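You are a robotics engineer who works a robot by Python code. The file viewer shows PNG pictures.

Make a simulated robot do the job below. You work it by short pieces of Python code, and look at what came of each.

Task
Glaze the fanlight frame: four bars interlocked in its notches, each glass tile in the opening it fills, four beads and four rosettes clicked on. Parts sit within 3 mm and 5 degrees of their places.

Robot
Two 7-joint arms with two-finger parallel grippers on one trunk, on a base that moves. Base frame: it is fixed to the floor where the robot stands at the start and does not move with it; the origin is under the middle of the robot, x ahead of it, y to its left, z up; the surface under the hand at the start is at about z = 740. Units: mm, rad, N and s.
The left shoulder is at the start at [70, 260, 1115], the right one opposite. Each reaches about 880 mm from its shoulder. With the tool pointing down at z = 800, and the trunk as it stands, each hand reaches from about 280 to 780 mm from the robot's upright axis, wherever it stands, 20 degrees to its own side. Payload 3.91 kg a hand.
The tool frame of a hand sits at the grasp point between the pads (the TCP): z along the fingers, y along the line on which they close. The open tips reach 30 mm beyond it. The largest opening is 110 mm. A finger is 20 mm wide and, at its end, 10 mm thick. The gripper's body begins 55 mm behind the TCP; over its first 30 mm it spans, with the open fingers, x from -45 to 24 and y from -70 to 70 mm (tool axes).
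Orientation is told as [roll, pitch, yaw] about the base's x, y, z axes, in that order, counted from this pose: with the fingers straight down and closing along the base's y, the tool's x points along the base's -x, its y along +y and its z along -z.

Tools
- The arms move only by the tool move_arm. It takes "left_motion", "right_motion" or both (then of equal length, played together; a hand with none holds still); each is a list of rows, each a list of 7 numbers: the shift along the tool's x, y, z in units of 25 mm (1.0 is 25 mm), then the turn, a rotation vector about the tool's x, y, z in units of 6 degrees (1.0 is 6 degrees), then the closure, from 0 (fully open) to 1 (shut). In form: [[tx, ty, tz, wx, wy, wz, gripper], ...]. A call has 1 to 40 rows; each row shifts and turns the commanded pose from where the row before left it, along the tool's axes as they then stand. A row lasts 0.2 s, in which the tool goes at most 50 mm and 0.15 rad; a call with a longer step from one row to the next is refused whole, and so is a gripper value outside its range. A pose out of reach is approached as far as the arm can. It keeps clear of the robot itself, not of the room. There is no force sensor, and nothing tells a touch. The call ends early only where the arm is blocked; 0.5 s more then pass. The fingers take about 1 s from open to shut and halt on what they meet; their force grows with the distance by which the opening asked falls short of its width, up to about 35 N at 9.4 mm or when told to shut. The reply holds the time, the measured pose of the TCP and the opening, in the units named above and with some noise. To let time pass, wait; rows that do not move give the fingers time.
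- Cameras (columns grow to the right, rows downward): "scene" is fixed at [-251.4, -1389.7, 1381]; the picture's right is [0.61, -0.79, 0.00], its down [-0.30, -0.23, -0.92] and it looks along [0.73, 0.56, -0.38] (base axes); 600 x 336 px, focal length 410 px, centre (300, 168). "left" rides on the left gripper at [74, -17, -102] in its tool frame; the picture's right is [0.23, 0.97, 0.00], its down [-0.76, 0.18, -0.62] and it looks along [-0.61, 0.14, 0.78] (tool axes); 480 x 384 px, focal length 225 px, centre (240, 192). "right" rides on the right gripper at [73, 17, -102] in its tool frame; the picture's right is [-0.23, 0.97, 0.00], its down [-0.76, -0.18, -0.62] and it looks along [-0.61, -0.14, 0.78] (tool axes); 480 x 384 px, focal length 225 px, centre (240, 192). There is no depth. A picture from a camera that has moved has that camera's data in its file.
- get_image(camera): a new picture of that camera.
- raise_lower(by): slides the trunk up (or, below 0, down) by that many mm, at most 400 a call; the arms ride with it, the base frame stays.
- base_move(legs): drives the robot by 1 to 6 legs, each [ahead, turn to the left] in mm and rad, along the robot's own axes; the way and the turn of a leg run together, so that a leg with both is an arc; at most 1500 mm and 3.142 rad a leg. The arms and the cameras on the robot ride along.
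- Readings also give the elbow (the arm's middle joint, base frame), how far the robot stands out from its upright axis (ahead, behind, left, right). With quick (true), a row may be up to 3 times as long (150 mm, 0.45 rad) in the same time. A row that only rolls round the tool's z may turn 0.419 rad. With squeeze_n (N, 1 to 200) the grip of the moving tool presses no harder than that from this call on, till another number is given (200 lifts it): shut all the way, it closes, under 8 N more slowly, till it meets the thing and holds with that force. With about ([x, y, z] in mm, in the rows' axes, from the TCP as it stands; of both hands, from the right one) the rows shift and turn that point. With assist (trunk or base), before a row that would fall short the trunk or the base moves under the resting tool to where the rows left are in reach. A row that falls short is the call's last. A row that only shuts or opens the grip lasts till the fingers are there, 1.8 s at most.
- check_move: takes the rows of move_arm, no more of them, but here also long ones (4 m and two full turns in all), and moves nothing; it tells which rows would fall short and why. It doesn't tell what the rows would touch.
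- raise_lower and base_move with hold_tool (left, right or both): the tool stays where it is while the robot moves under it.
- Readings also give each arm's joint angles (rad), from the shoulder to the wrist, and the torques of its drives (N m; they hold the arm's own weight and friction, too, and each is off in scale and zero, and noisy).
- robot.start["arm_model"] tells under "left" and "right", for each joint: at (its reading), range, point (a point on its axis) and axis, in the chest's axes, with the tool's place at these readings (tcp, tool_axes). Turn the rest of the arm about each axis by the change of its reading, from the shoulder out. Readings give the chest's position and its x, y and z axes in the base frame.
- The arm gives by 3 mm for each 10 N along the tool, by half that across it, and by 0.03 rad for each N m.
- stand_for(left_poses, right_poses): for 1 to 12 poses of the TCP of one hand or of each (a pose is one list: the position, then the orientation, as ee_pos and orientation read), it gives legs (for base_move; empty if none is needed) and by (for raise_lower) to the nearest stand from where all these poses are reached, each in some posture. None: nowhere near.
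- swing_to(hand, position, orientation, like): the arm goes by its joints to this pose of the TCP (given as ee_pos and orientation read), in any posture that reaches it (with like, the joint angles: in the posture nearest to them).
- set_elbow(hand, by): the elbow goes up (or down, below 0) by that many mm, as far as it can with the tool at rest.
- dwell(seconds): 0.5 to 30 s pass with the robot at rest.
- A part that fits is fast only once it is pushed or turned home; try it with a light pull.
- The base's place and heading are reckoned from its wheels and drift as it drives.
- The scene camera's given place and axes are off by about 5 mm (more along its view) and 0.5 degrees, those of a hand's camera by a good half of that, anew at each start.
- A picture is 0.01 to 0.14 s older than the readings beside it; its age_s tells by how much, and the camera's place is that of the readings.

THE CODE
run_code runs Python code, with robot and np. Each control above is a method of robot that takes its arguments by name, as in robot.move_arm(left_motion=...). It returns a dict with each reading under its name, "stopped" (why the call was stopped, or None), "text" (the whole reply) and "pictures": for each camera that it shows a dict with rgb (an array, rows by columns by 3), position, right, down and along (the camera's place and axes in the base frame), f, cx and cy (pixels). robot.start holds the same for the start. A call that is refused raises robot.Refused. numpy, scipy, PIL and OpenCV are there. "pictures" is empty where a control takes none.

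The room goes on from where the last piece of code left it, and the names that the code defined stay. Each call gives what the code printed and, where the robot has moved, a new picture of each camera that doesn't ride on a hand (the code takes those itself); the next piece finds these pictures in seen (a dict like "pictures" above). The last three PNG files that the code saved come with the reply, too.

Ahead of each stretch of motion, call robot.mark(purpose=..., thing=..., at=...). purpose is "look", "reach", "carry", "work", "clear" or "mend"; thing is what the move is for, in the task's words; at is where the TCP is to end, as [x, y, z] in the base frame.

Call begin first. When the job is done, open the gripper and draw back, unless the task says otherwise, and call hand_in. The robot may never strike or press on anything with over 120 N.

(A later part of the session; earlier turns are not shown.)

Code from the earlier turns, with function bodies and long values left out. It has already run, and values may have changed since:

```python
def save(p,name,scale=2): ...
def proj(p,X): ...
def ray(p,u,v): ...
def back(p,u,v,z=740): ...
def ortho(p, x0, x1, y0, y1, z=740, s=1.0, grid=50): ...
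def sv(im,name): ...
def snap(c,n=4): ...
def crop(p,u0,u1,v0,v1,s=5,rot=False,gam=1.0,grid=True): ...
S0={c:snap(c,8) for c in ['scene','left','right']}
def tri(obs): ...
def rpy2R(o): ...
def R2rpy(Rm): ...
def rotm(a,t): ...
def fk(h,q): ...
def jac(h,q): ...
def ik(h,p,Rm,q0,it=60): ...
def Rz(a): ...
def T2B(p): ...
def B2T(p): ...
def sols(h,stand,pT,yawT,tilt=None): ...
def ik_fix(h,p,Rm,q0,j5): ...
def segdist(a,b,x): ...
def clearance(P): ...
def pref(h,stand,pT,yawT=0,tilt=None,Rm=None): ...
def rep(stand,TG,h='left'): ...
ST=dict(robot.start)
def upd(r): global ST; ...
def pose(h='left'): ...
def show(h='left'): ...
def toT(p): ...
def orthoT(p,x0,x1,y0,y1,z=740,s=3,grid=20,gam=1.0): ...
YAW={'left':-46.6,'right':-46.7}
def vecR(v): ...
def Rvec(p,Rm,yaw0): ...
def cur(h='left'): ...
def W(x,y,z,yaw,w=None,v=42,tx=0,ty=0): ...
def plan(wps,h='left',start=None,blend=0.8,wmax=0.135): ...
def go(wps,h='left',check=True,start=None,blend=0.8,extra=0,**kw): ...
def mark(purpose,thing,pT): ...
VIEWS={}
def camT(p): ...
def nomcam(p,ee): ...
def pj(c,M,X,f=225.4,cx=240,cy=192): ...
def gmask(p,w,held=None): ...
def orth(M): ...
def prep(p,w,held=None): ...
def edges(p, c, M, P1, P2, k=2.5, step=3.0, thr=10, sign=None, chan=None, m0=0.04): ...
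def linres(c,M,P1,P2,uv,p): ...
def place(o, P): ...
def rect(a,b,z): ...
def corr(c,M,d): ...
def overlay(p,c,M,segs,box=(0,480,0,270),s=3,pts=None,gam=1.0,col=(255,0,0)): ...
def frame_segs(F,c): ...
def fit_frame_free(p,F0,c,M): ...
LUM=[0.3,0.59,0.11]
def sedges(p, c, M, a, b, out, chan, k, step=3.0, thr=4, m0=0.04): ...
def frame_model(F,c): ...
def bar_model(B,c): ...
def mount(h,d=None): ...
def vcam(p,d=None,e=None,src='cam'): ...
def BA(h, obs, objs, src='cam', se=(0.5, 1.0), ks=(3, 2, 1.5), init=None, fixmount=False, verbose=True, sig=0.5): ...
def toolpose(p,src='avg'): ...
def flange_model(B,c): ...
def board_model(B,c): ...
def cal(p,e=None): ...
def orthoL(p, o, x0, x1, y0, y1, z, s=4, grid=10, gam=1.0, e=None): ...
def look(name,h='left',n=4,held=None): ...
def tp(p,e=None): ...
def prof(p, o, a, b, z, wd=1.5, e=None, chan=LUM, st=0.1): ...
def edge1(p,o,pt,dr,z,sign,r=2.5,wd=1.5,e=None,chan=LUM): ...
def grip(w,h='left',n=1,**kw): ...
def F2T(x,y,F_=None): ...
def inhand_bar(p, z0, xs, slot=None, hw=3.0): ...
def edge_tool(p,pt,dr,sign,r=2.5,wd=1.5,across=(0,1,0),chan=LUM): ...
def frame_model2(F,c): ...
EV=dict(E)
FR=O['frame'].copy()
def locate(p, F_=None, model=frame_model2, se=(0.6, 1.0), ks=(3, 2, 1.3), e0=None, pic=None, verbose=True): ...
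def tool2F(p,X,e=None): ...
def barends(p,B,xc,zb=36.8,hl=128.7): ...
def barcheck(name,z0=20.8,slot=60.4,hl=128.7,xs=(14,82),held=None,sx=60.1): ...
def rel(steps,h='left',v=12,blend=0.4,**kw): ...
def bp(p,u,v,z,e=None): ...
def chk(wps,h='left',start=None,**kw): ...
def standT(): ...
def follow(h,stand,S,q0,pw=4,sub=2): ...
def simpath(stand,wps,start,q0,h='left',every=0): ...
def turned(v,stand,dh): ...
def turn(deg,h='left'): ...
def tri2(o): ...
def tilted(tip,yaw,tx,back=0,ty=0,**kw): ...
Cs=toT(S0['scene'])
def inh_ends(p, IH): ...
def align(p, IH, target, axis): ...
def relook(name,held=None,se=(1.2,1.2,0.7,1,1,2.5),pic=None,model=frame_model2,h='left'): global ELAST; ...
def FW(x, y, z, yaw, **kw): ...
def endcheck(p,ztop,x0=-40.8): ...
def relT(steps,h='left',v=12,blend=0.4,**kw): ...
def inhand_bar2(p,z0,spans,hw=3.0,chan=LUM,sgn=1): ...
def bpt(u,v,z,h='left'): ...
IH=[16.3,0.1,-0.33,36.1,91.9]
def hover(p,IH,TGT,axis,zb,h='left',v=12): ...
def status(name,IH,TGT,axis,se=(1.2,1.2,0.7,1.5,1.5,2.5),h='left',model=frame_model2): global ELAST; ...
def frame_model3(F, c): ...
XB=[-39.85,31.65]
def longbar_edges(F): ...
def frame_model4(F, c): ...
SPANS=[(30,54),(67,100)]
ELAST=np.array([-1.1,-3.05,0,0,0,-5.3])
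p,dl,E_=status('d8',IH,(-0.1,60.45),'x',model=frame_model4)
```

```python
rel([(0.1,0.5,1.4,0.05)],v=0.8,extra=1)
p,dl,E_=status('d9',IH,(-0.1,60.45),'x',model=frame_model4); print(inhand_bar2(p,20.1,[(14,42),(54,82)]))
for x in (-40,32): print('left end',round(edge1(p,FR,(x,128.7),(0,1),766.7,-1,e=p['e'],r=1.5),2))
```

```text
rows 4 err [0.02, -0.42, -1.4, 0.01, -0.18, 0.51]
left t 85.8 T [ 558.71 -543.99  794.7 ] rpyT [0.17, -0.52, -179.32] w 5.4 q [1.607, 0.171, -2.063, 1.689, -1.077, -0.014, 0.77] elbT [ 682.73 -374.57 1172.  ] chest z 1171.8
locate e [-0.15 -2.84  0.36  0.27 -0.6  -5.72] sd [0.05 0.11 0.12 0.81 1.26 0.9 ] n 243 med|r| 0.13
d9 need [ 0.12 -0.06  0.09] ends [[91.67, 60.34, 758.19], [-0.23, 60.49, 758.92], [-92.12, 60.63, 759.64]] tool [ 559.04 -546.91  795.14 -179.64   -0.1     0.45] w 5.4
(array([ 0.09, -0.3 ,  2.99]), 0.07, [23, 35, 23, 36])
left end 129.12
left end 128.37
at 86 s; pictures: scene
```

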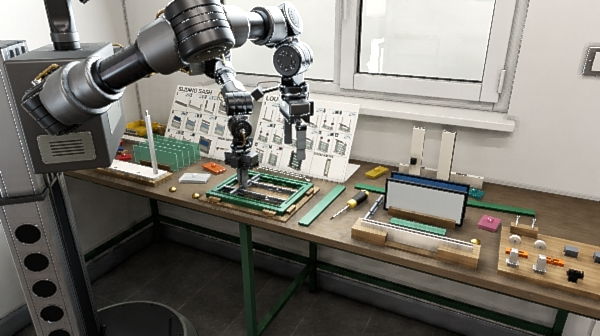

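```python
print(ST['left_joint torques'])
rel([(0.1,1.6,-0.6,0.0)],v=0.8,extra=1)
p,dl,E_=status('d10',IH,(-0.1,60.45),'x',model=frame_model4); print(inhand_bar2(p,20.1,[(14,42),(54,82)]),ST['left_joint torques'])
for x in (-40,32): print('left end',round(edge1(p,FR,(x,128.7),(0,1),766.7,-1,e=p['e'],r=1.5),2))
sv(crop(p,0,480,0,270,3,rot=True),'a.png')
```

```text
[23.29, 1.48, 6.44, 0.63, -0.27, -0.05, 0.02]
rows 4 err [2.37, -1.05, 0.5, 0.23, -0.23, 0.28]
left t 86.7 T [ 561.16 -543.44  794.6 ] rpyT [0.23, -0.29, -179.09] w 5.4 q [1.607, 0.171, -2.063, 1.693, -1.077, -0.021, 0.775] elbT [ 682.94 -378.28 1169.4 ] chest z 1172.0
locate e [-1.27 -3.44 -0.05 -0.38 -0.85 -6.76] sd [0.05 0.12 0.13 0.83 1.27 0.9 ] n 243 med|r| 0.14
d10 need [ 0.09 -0.53 -0.07] ends [[91.71, 61.12, 758.6], [-0.19, 61.0, 759.0], [-92.09, 60.88, 759.4]] tool [ 558.94 -546.36  795.17 -179.48   -0.22    0.25] w 5.4
(array([ 0.09, -0.3 ,  2.98]), 0.07, [23, 35, 23, 36]) [22.2, 0.55, 5.07, 1.3, -0.77, 0.21, 0.03]
left end 129.31
left end 128.44
at 87 s; pictures: scene, a.png
```

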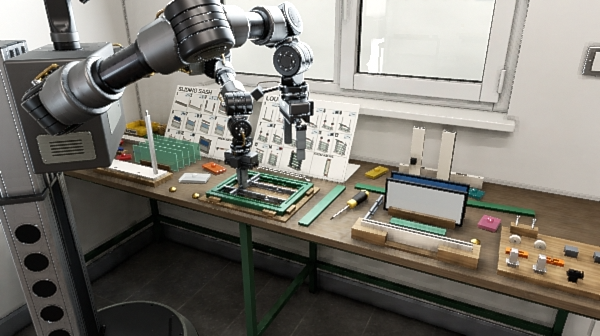

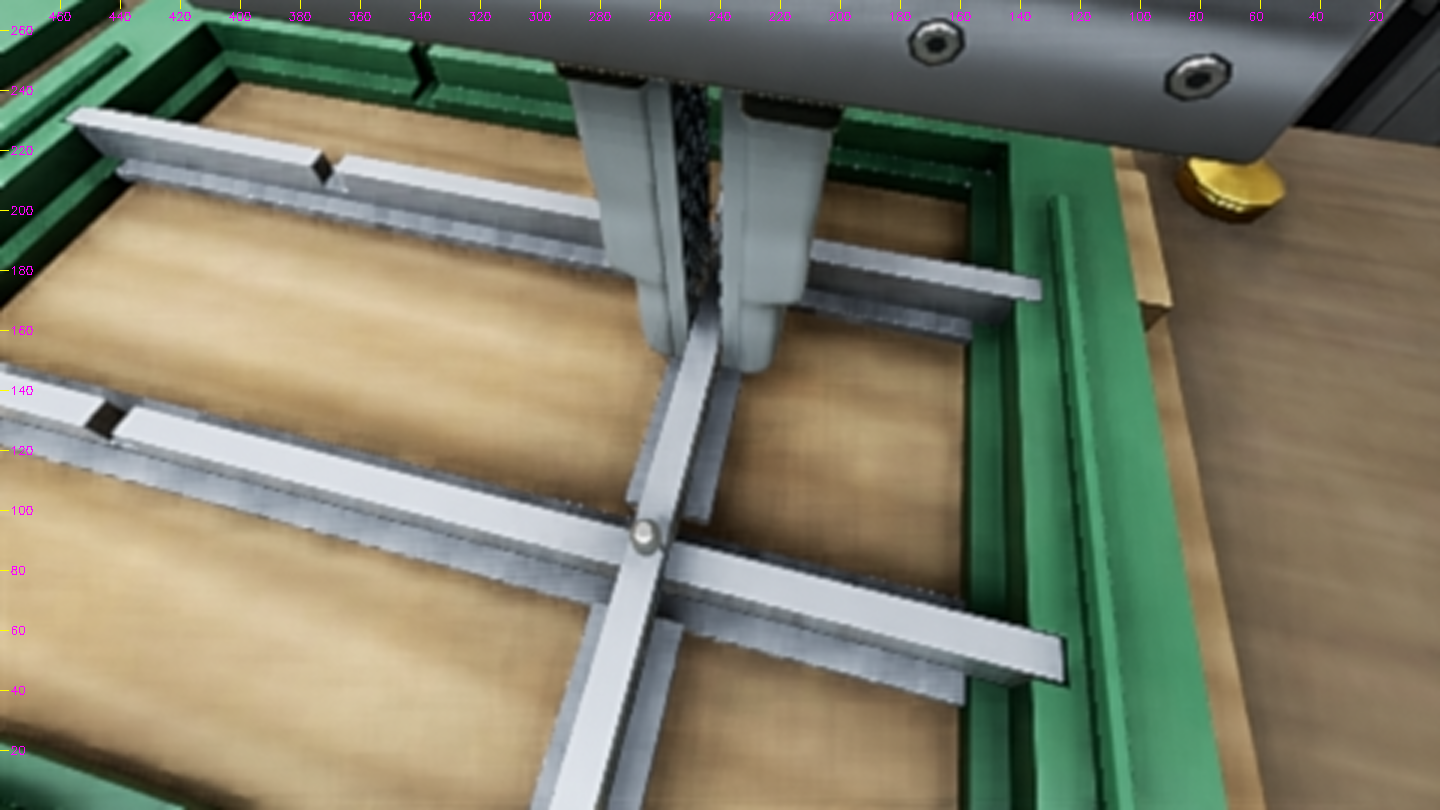

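```python
for nm in ('d4','d6','d8','d10'):
    p=VIEWS[nm]
    print(nm,[np.round([edge1(p,FR,(x,y),(0,1),766.7,sg,e=p['e'],r=1.6,wd=1.2) for y,sg in [(-52.7,-1),(-45.9,1)]],2).tolist() for x in (-40,32)],
      'notch',np.round([edge1(p,FR,(-89.5,y),(0,1),766.7,sg,e=p['e'],r=1.6,wd=1.2) for y,sg in [(-52.7,-1),(-45.9,1)]],2))
p=VIEWS['d10']
sv(orthoL(p,FR,-60,50,-70,140,766.7,7,e=p['e']),'a.png')
sv(crop(p,235,300,55,125,16,rot=True,gam=0.8),'b.png')
sv(np.hstack([orthoL(VIEWS[k],FR,15,50,115,140,766.7,20,grid=5,e=VIEWS[k]['e']) for k in ('d4','d10')]+[orthoL(VIEWS[k],FR,-57,-22,115,140,766.7,20,grid=5,e=VIEWS[k]['e']) for k in ('d10',)]),'c.png')
```

```text
d4 [[-51.65, -45.38], [-52.87, -47.12]] notch [-52.09 -45.82]
d6 [[-51.65, -45.22], [-52.91, -46.48]] notch [-52.12 -45.76]
d8 [[-51.49, -45.19], [-52.85, -46.4]] notch [-51.78 -45.67]
d10 [[-51.59, -45.22], [-52.87, -46.4]] notch [-51.94 -45.78]
at 87 s; pictures: a.png, b.png, c.png
```

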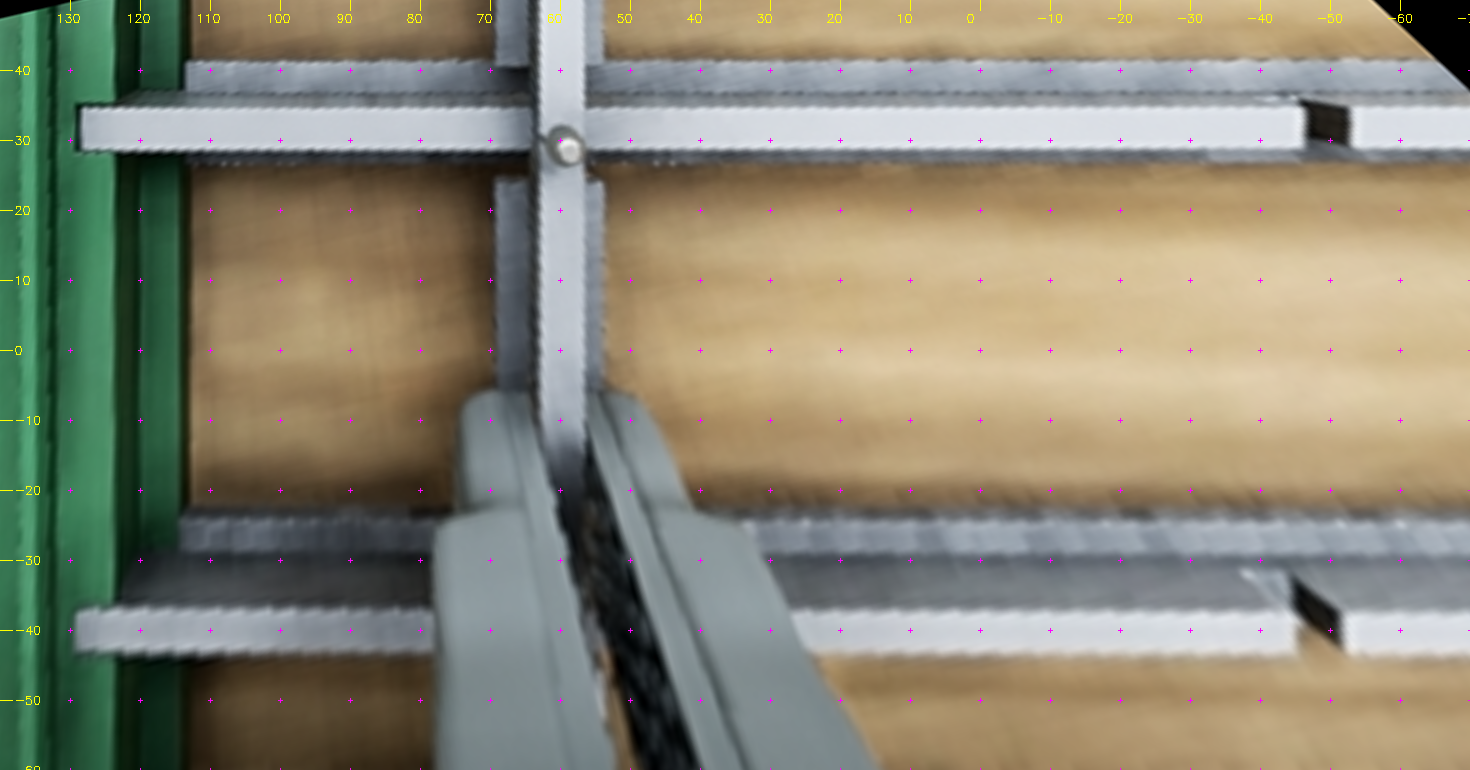

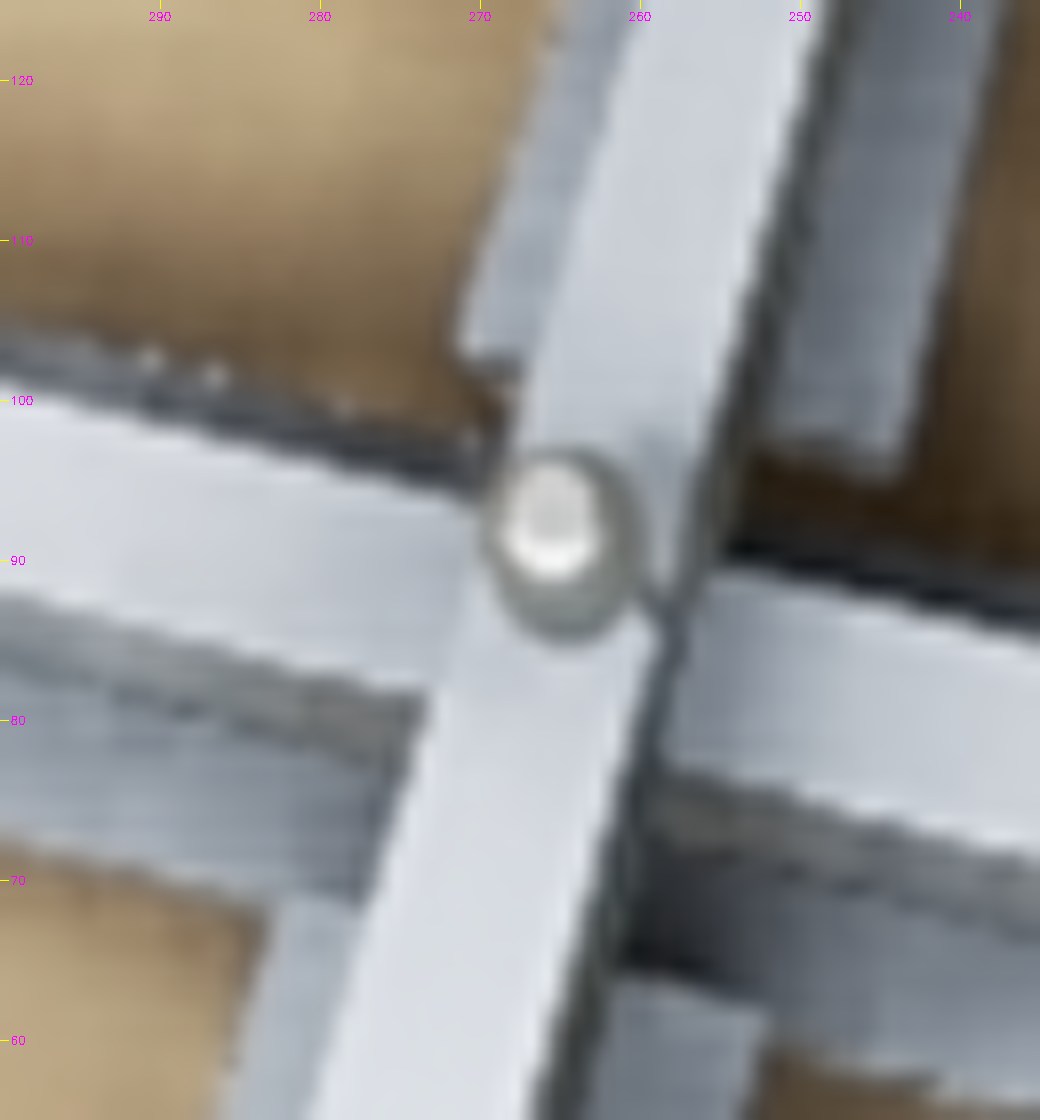

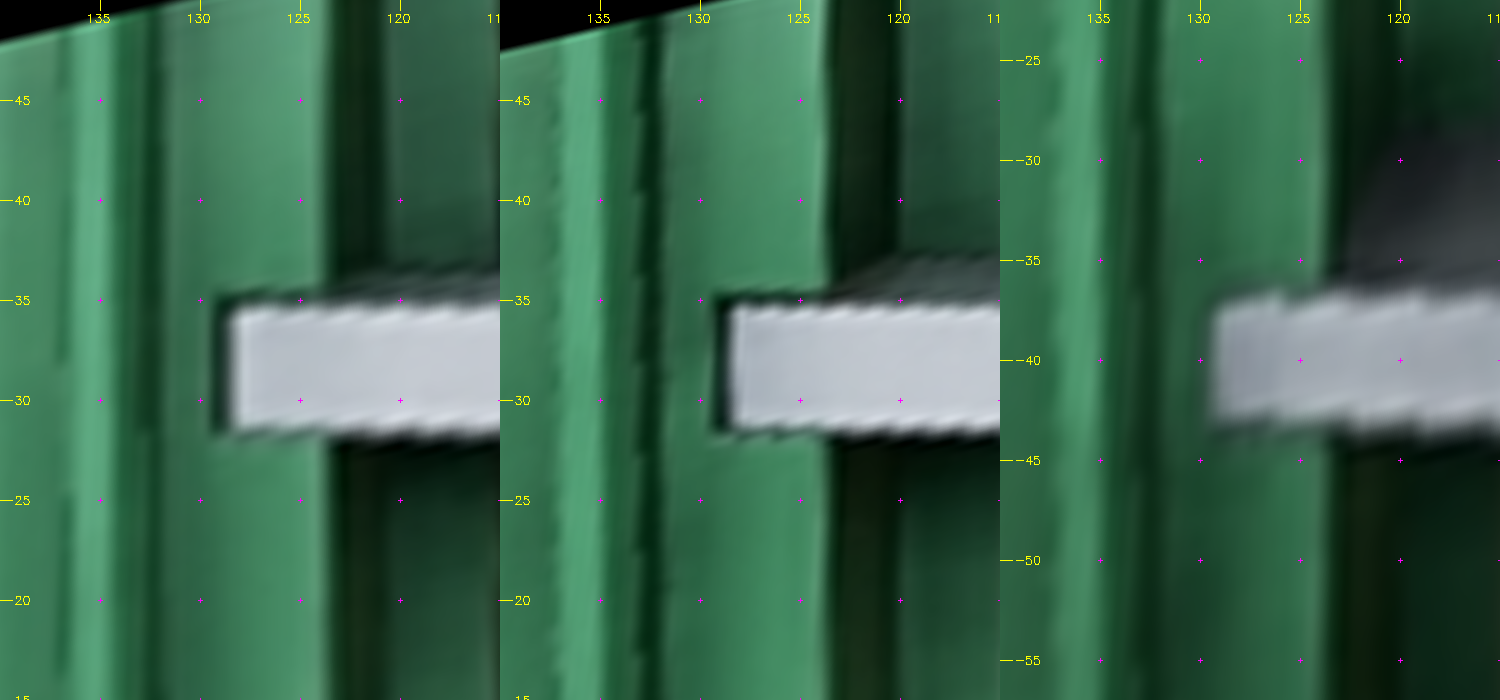

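```python
rel([(0,-1.8,-0.8,-0.1,0,-0.6),(0,-2.2,-1.5,-0.2,0,-0.6),(0,-4.2,-1.5,-0.4,0,-0.6)],v=1.0,extra=1)
p,dl,E_=status('d11',IH,(-0.1,60.45),'x',model=frame_model4); print(inhand_bar2(p,20.1,[(14,42),(54,82)]),ST['left_joint torques'])
print([np.round([edge1(p,FR,(x,y),(0,1),766.7,sg,e=p['e'],r=1.6,wd=1.2) for y,sg in [(-52.7,-1),(-45.9,1)]],2).tolist() for x in (-40,32)])
```

```text
rows 7 err [-0.05, 3.69, -1.5, 0.17, 0.12, 0.2]
left t 88.2 T [ 561.16 -543.95  791.6 ] rpyT [-0.11, 0.4, -179.32] w 5.4 q [1.602, 0.157, -2.068, 1.677, -1.084, -0.021, 0.771] elbT [ 675.88 -378.47 1171.  ] chest z 1171.9
locate e [-1.61 -2.69 -0.43  0.08 -0.89 -6.35] sd [0.04 0.11 0.12 0.81 1.27 0.9 ] n 240 med|r| 0.13
d11 need [-0.76 -0.13  0.1 ] ends [[92.56, 60.4, 756.62], [0.66, 60.55, 755.86], [-91.23, 60.71, 755.11]] tool [ 559.35 -547.01  791.83 -179.65    0.19   -0.47] w 5.4
(array([ 0.11, -0.31,  2.98]), 0.07, [23, 35, 23, 36]) [26.81, 1.18, 7.77, -0.49, -0.16, -0.72, 0.04]
[[-51.99, -45.57], [-52.47, -46.03]]
at 88 s; pictures: scene
```

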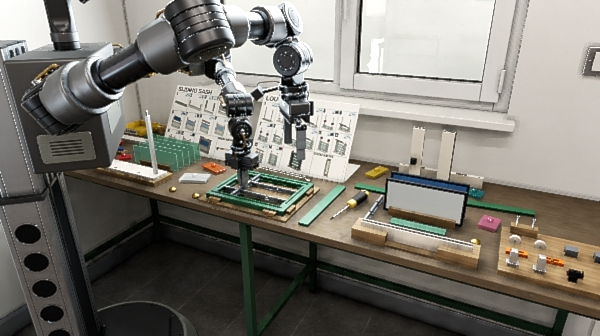

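```python
rel([(-0.4,0.8,-2,0.25,0,0.45),(-0.4,0.8,-7.2,0.25,0,0.45)],v=3,extra=1)
p,dl,E_=status('d12',IH,(-0.1,60.45),'x',model=frame_model4); print(inhand_bar2(p,20.1,[(14,42),(54,82)]),ST['left_joint torques'])
sv(crop(p,0,480,0,270,3,rot=True),'a.png')
```

```text
rows 5 err [0.64, -2.26, 2.2, -0.14, -0.11, -0.51]
left t 89.3 T [ 561.4  -545.42  786.6 ] rpyT [0.11, 0.06, -179.21] w 5.4 q [1.592, 0.164, -2.07, 1.672, -1.073, -0.026, 0.759] elbT [ 682.16 -376.5  1170.6 ] chest z 1172.0
locate e [-1.11 -1.54  0.43 -0.11 -0.73 -7.72] sd [0.04 0.11 0.12 0.77 1.27 0.89] n 238 med|r| 0.15
d12 need [-0.77 -0.04  0.11] ends [[92.57, 60.28, 751.46], [0.67, 60.46, 751.48], [-91.23, 60.63, 751.51]] tool [ 559.66 -546.92  787.59 -179.66   -0.11    0.01] w 5.4
(array([ 0.09, -0.31,  2.98]), 0.07, [23, 35, 23, 36]) [22.78, 0.66, 6.13, 0.81, -0.01, -0.01, 0.03]
at 89 s; pictures: scene, a.png
```

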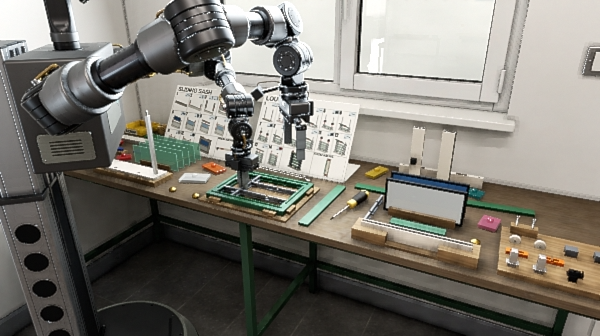

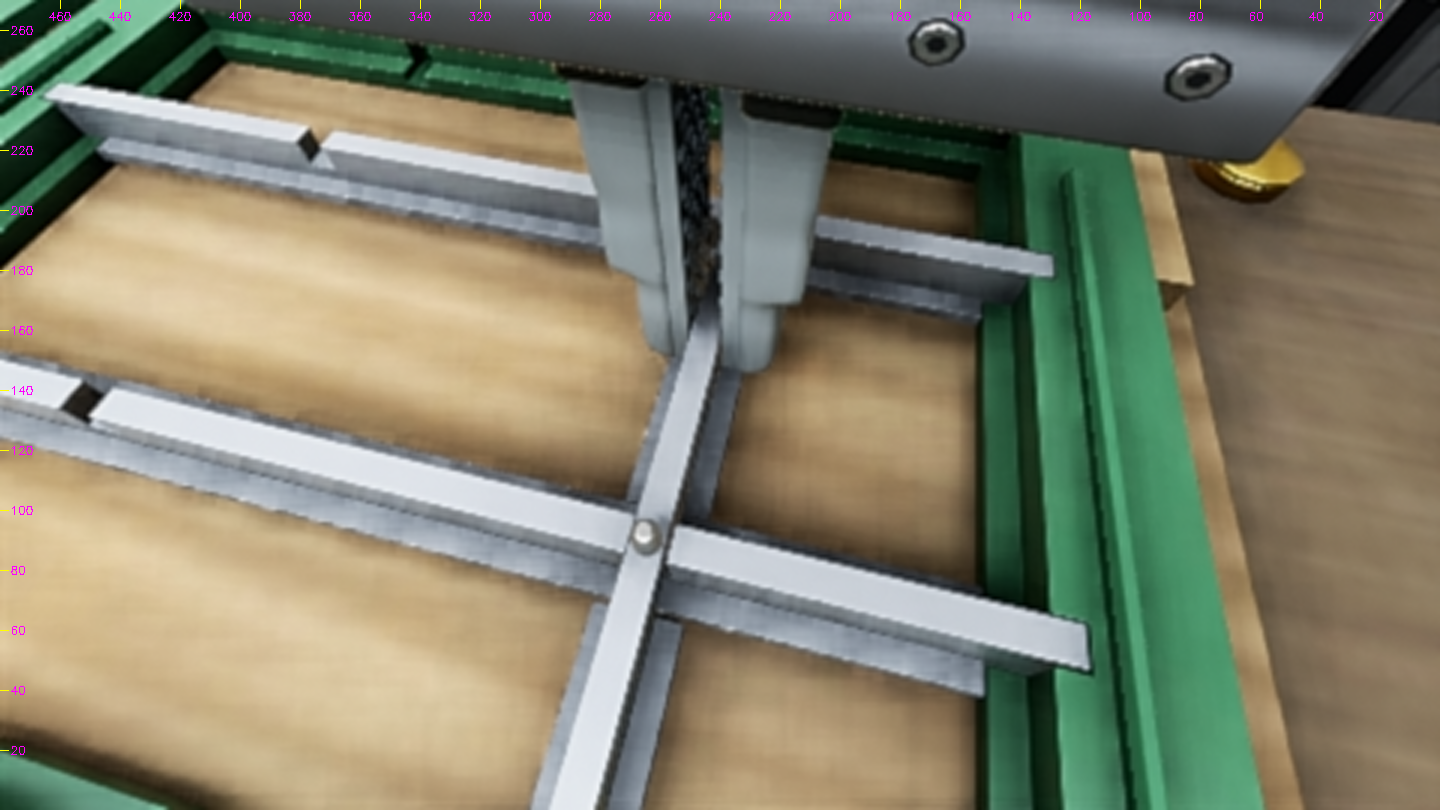

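```python
pr=look('r2',h='right'); sv(crop(pr,0,480,0,300,3,rot=True),'a.png')
print([bp(pr,u,v,0) for u,v in [(80,245),(10,222),(198,178),(0,0),(0,100)]])
f0=VIEWS['f0']; f0['e']=EV['f0']
sv(orthoT(cal(f0,EV['f0']),480,1000,-1400,-780,z=746,s=2.2,grid=50),'b.png')
print('C near end',bp(f0,73.5,134.5,754),bp(pr,298,180,754),'pins',bp(pr,316,190,758),bp(pr,337.5,202,758))
st=standT(); v0=np.array([560,-560,900,-170,0,0.]); a=cur(); a[4:]=0
q0=follow('left',st,plan([W(*v0[:4])],start=a)[1],ST['left_joint angles'])[-1][1]
v1,s1=turned(v0,st,-41); dd=185*np.array([np.cos(s1[2]),np.sin(s1[2])]); v1[:2]+=dd; s1=(s1[0]+dd[0],s1[1]+dd[1],s1[2],s1[3]); print(v1,s1)
print(simpath(s1,[W(700,-995,900,-180),W(660,-999,775,-180)],v1,q0))
```

```text
[array([ -102.32, -2733.4 ,     0.  ]), array([ -580.78, -2699.68,     0.  ]), array([  466.85, -1645.41,     0.  ]), array([ -547.38, -1242.9 ,     0.  ]), array([ -577.01, -1697.2 ,     0.  ])]
C near end [ 558.48 -991.57  754.  ] [ 549.72 -997.84  754.  ] pins [ 600.9  -997.66  758.  ] [ 670.3  -999.94  758.  ]
[ 265.69 -931.03  900.   -211.      0.      0.  ] (np.float64(167.35739953129112), np.float64(-435.1073882923714), np.float64(-1.5333352232810684), 1172.0)
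{'bad': [], 'post': 282, 'wall': 1146, 'q': array([ 1.48,  0.74, -1.96,  1.07, -1.14,  0.15,  0.34]), 'elb': array([ 676.25, -781.54, 1133.44]), 'margin': array([1.09, 0.54, 0.38, 0.71, 0.25, 1.7 , 1.98])}
at 89 s; pictures: a.png, b.png
```

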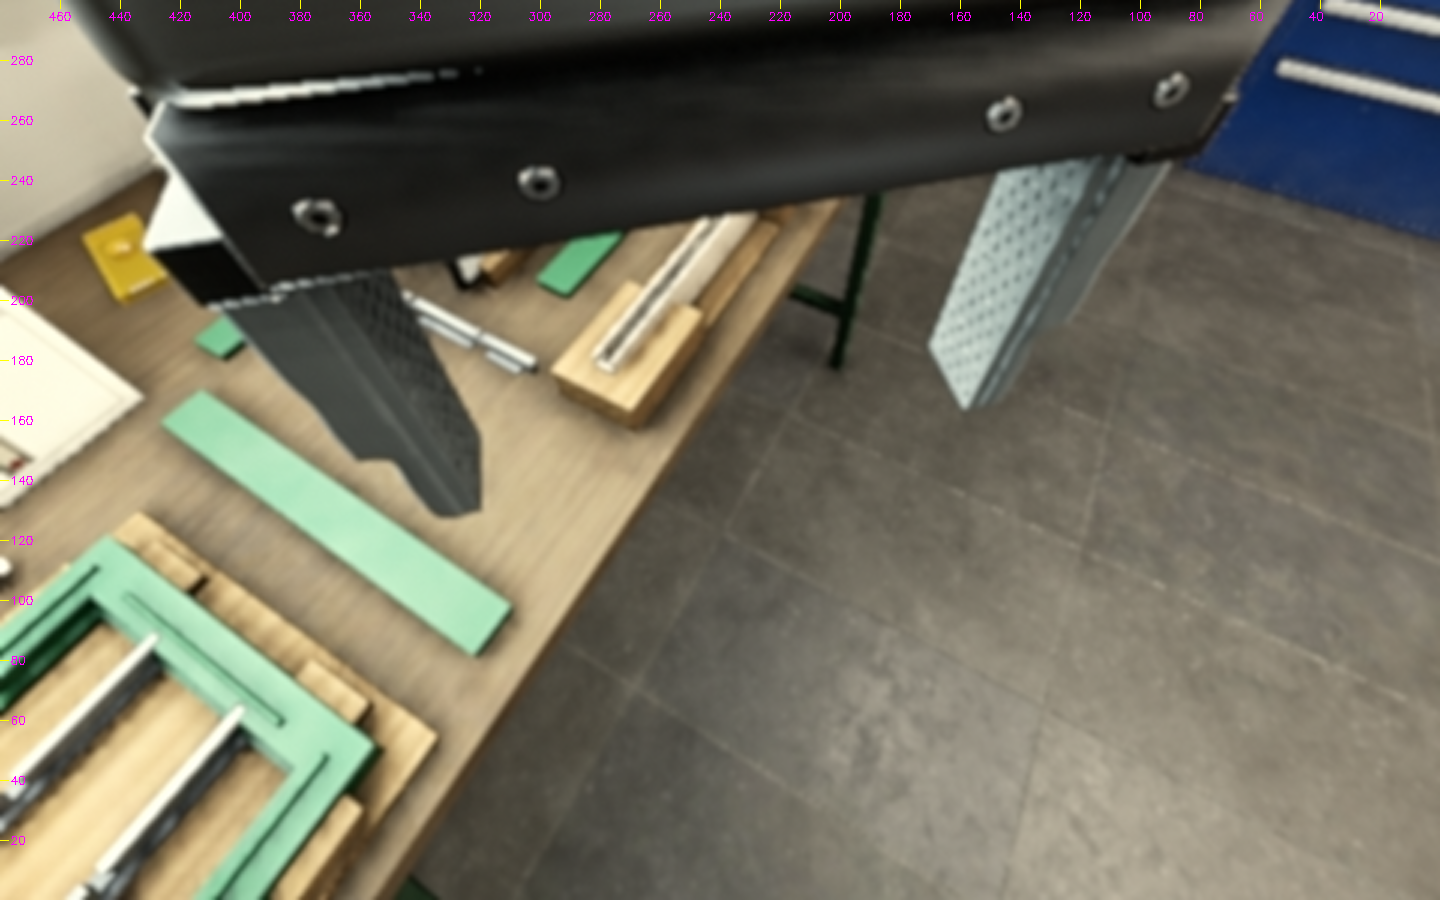

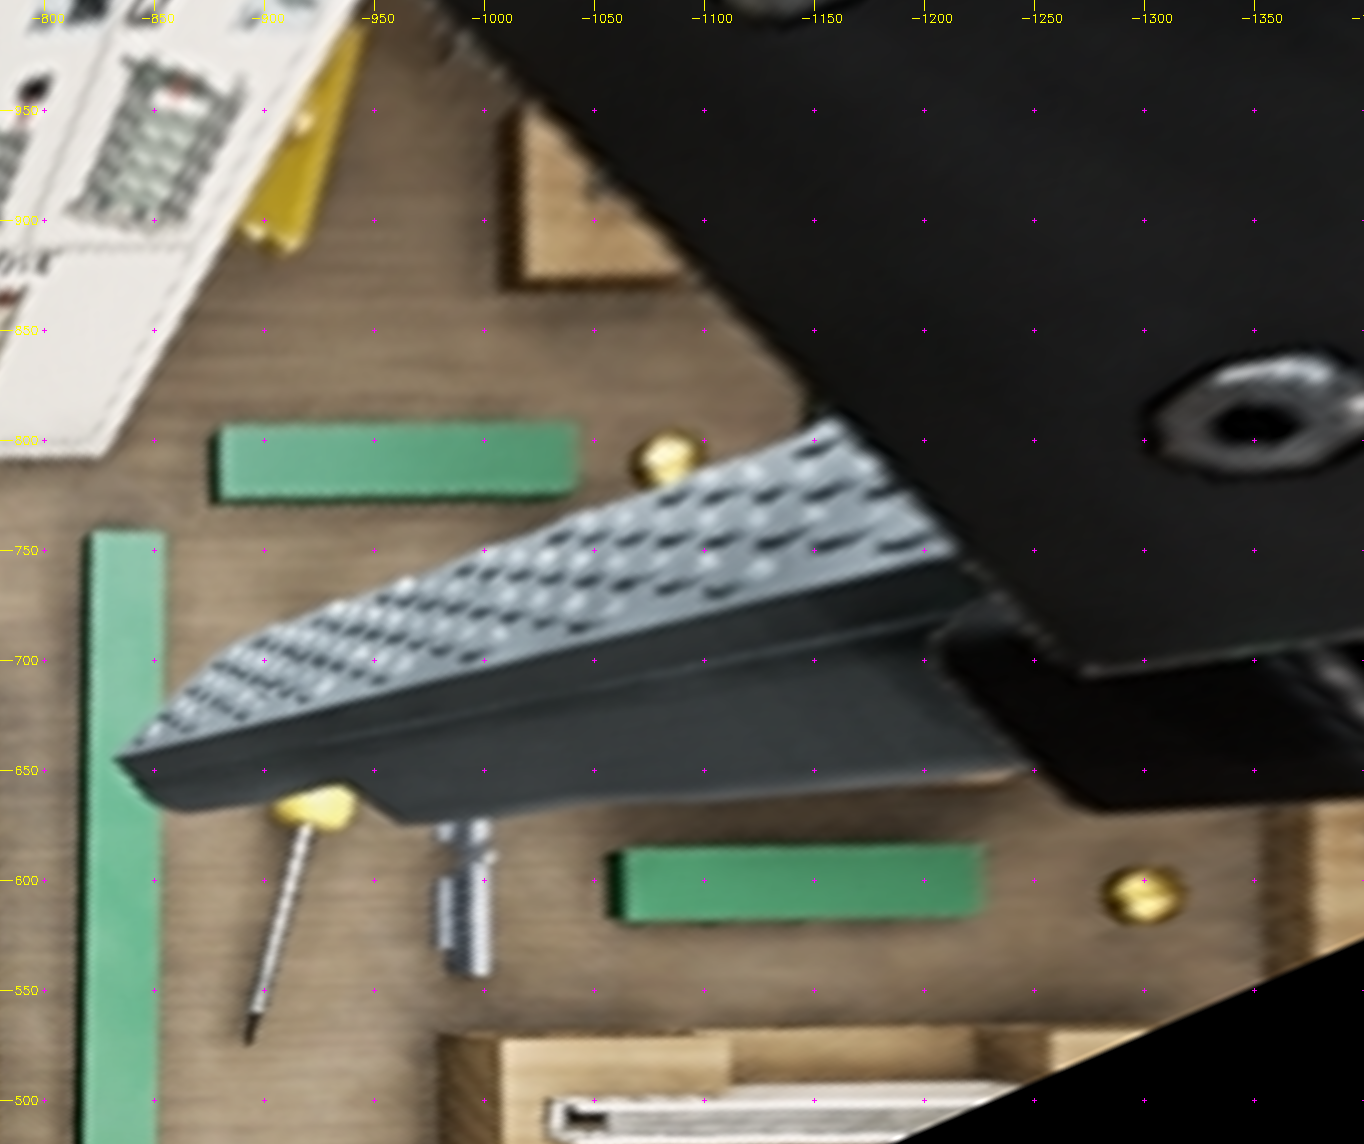

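```python
print('front pane bl',tri([(toT(S0['right']),38,247),(Cs,384.5,209.5),(toT(pr),325,205)]),'back pane bl',bp(dict(S0['right'],hand='right'),58,260,742))
r_=ray(Cs,387,178); print('pane top-left on ray',[Cs['position']+r_*(y-Cs['position'][1])/r_[1] for y in (-1020,-1035,-1050)])
def drive(legs,h='left'):
    h0=ST['robot x, y, heading'][2]; r=upd(robot.base_move(legs=[[float(a),float(np.deg2rad(b))] for a,b in legs])); d=(np.rad2deg(ST['robot x, y, heading'][2]-h0)+180)%360-180
    for k in YAW: YAW[k]+=d
    print('turned',round(d,2),'stand',np.round(standT()[:2],1),round(np.rad2deg(standT()[2]),2)); show(h); return r
a=cur(); a[4:]=0
mark('clear','first short bar',[620,-520,940])
grip(22)
go([W(a[0],a[1],830,a[3],v=25),W(620,-520,945,-150,w=24)],start=a)
p=look('d13'); locate(p,se=(3,3,0.7,1.2,1.2,8),e0=ELAST,model=frame_model3); sv(crop(p,0,480,0,270,3,rot=True),'a.png')
mark('reach','second short bar',[632,-993,775])
drive([(0,-41.5),(185,0)])
wps=[W(690,-975,945,-180)]
print(simpath(standT(),wps,cur(),ST['left_joint angles']))
go(wps)
p=look('c1'); sv(crop(p,0,480,0,270,3,rot=True),'b.png')
sv(orthoT(cal(p),520,800,-1200,-860,z=754,s=4,grid=20),'c.png')
```

```text
front pane bl (array([  658.43, -1030.69,   749.09]), [[1.2, 0.7], [-1.1, 0.3], [-1.4, 1.0]]) back pane bl [  721.09 -1045.44   742.  ]
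pane top-left on ray [array([  712.  , -1020.  ,   837.57]), array([  650.92, -1035.  ,   864.84]), array([  589.83, -1050.  ,   892.12])]
left t 90.2 T [ 561.86 -546.72  788.1 ] rpyT [0.34, -0.06, -179.32] w 21.9 q [1.592, 0.162, -2.068, 1.667, -1.072, -0.028, 0.757] elbT [ 682.76 -377.63 1164.4 ] chest z 1171.9
rows 8 err [-1.76, 1.29, 0.0, 0.19, 0.06, -0.1]
left t 92.5 T [ 618.24 -518.71  945.  ] rpyT [0.0, 0.11, -149.81] w 24.3 q [1.916, 0.339, -1.99, 1.831, -1.201, 0.239, 1.244] elbT [ 707.99 -312.48 1282.7 ] chest z 1171.0
locate e [-1.93 -2.58 -0.05  0.66  0.92 -4.99] sd [0.23 0.21 0.22 0.97 1.06 0.93] n 317 med|r| 0.09
turned -41.54 stand [ 163.9 -433.3] -88.39
left t 96.4 T [ 329.65 -941.37  942.9 ] rpyT [-0.11, 0.11, 168.86] w 24.3 q [1.916, 0.339, -1.99, 1.829, -1.203, 0.239, 1.243] elbT [ 534.28 -842.44 1283.4 ] chest z 1170.9
{'bad': [], 'post': 283, 'wall': 1125, 'q': array([ 1.99,  0.85, -2.26,  1.32, -1.28,  0.35,  0.4 ]), 'elb': array([ 702.82, -739.69, 1260.56]), 'margin': array([0.96, 0.71, 0.3 , 0.68, 0.19, 1.66, 1.74])}
rows 11 err [-0.21, 3.33, -1.7, -0.18, -0.23, 0.0]
left t 98.9 T [ 689.79 -971.67  943.3 ] rpyT [0.23, 0.0, 179.82] w 24.3 q [2.007, 0.86, -2.302, 1.354, -1.244, 0.353, 0.419] elbT [ 704.52 -736.41 1265.2 ] chest z 1171.8
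at 99 s; pictures: scene, a.png, b.png, c.png
```

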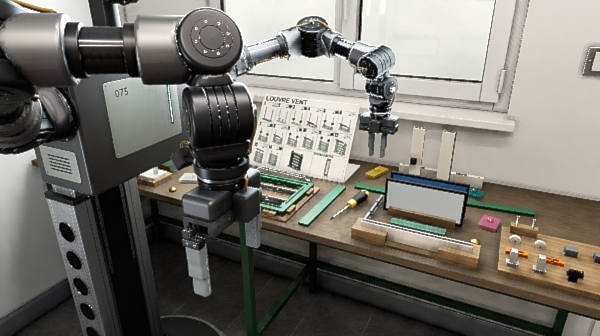

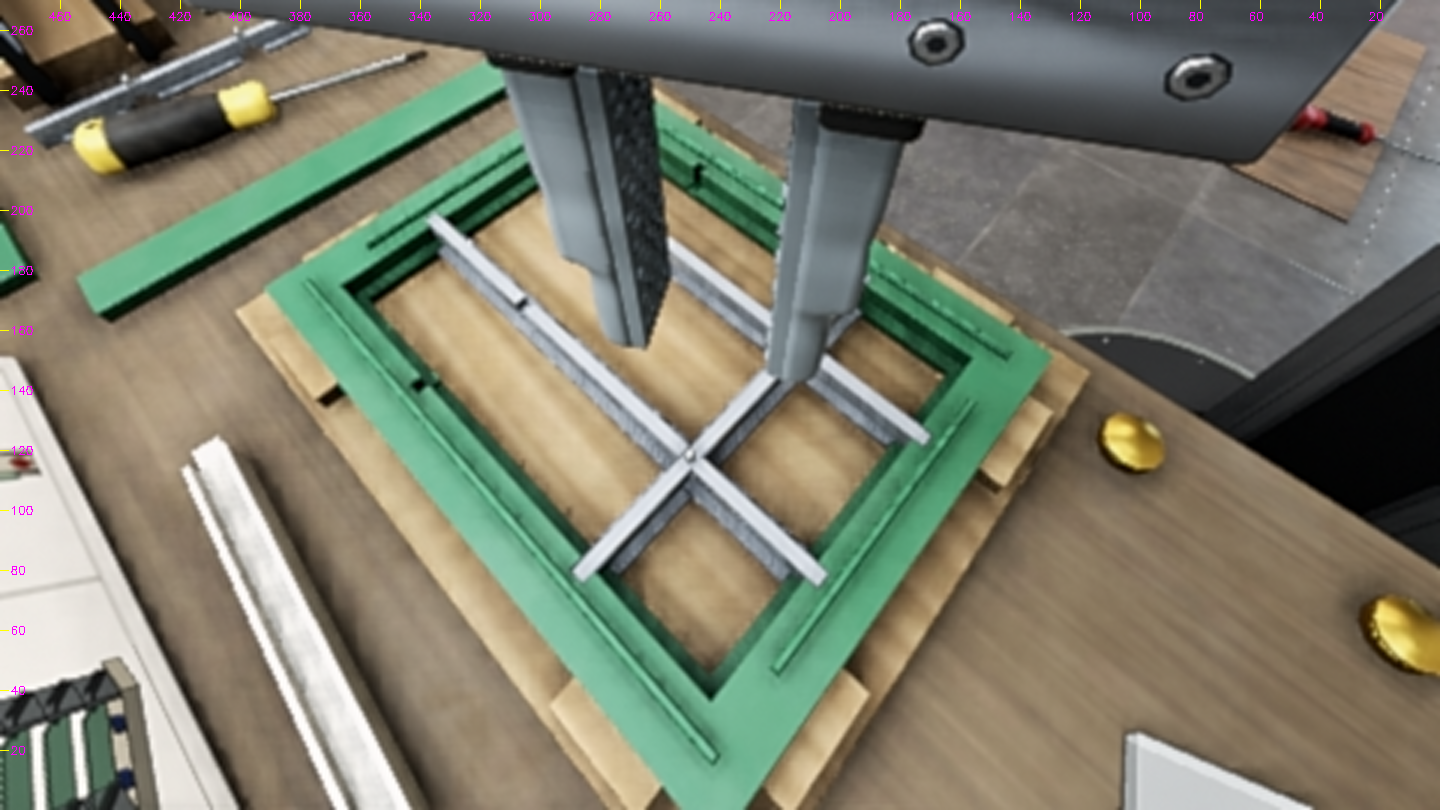

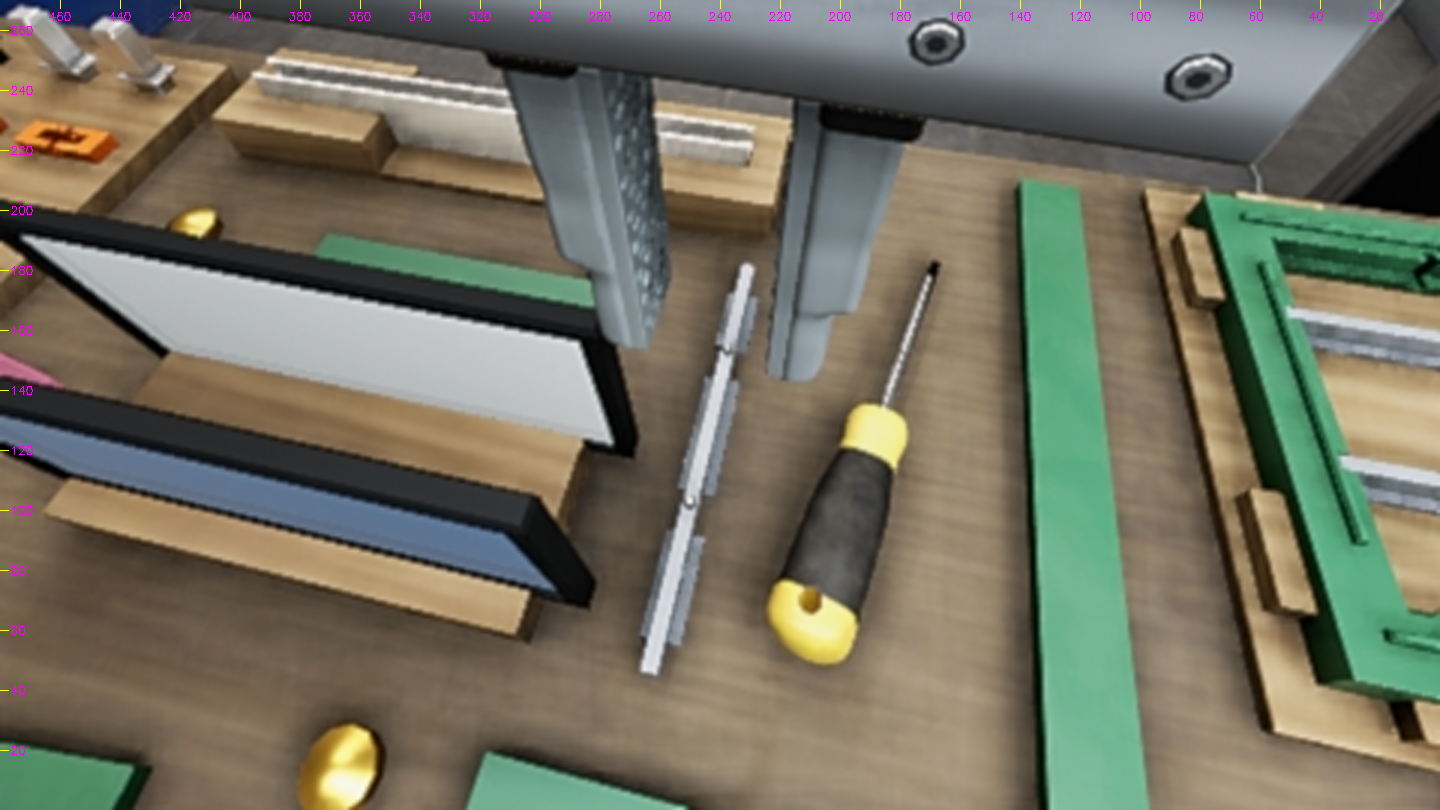

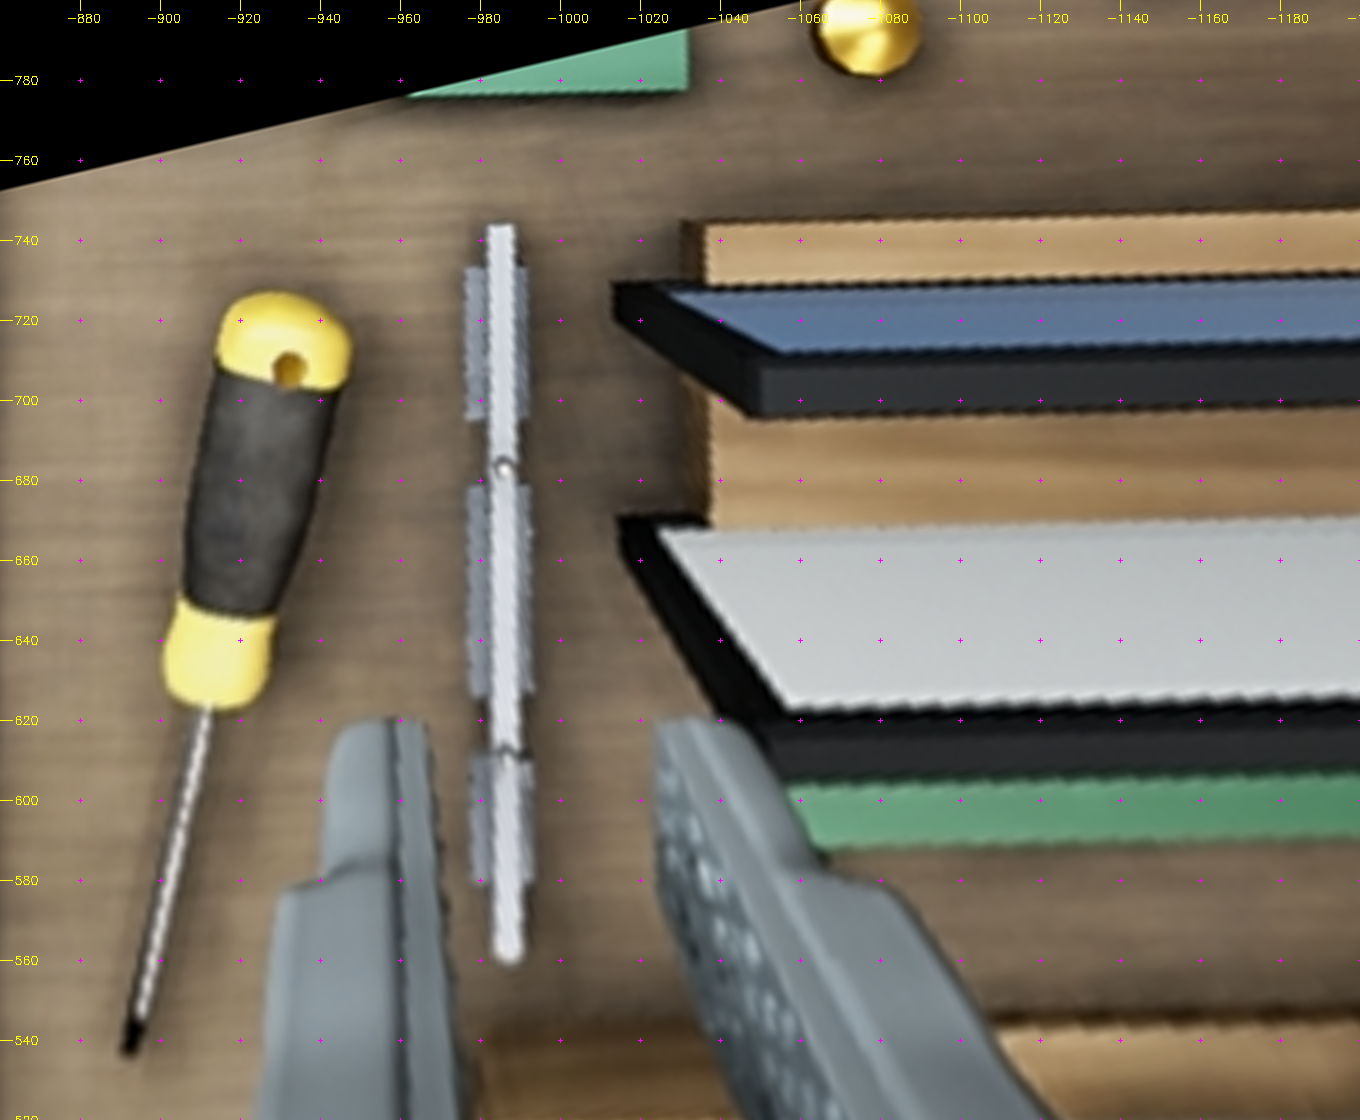

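```python
print('floor board',tri2([('d13',31,197),('e11',450,221)]),tri2([('d13',31,197),('e5',463,197)]),bp(VIEWS['d13'],31,197,0),bp(VIEWS['d13'],35,228,0),bp(VIEWS['d13'],5,255,0),bp(VIEWS['d13'],70,215,0))
p=VIEWS['c1']; p['se']=(0.01,0.01)
d_,E_,O_,MS=BA('left',{'c1':['C']},{'C':(bar_model,[651.8,-986,0.6,754.1,91.9,3],[3,3,1,0.01,1,0.5])},'avg',fixmount=True,verbose=2,ks=(2,1.5)); BC=O_['C']
g=place(BC,[-25,0,0]); yawC=-180+BC[2]+0.35
go([W(g[0],g[1],880,yawC,w=18,v=35),W(g[0],g[1],808,yawC,v=25)],start=tp(p))
p=look('c2'); print(tp(p)); sv(crop(p,100,480,0,270,3,rot=True),'a.png')
p['se']=(0.01,0.01)
d_,E_,O_,MS=BA('left',{'c2':['C']},{'C':(bar_model,list(BC),[0.01,3,1,0.01,0.01,0.5])},'avg',fixmount=True,verbose=2,ks=(3,2,1.5)); BC=O_['C']
sv(orthoT(cal(p),580,720,-1080,-950,z=754,s=8,grid=10),'b.png')
```

```text
floor board (array([-793.15, -150.91,    7.51]), [[0.2, -0.3], [0.5, 0.2]]) (array([-753.3 , -159.91,   36.47]), [[0.1, -0.2], [0.3, 0.1]]) [-807.43 -148.49    0.  ] [-1090.29  -240.83     0.  ] [-1572.84  -159.05     0.  ] [-803.08 -369.62    0.  ]
   c1 [-0.  0.  0.  0.  0.  0.]
   C [ 651.88 -986.02    0.57  754.1    91.86    3.1 ] +- [0.5  0.15 0.17 0.01 0.47 0.13]
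       c1 C 0 42 -0.02 0.11
       c1 C 1 1 -0.0 0.0
       c1 C 2 42 -0.03 0.15
       c1 C 3 1 -0.01 0.0
rows 8 err [1.92, -1.15, 3.1, -0.07, 0.34, 0.01]
left t 100.9 T [ 628.8  -987.42  811.1 ] rpyT [-0.34, 0.0, -179.15] w 18.2 q [1.669, 0.766, -2.175, 1.321, -1.066, 0.199, 0.571] elbT [ 677.45 -779.53 1181.8 ] chest z 1169.8
[ 628.67 -987.07  811.36 -179.17    0.31    0.02]
   c2 [-0.  0. -0.  0. -0. -0.]
   C [ 651.88 -986.42    0.6   754.1    91.86    3.04] +- [0.01 0.08 0.13 0.01 0.01 0.07]
       c2 C 0 63 -0.01 0.27
       c2 C 2 50 -0.02 0.11
at 101 s; pictures: scene, a.png, b.png
```

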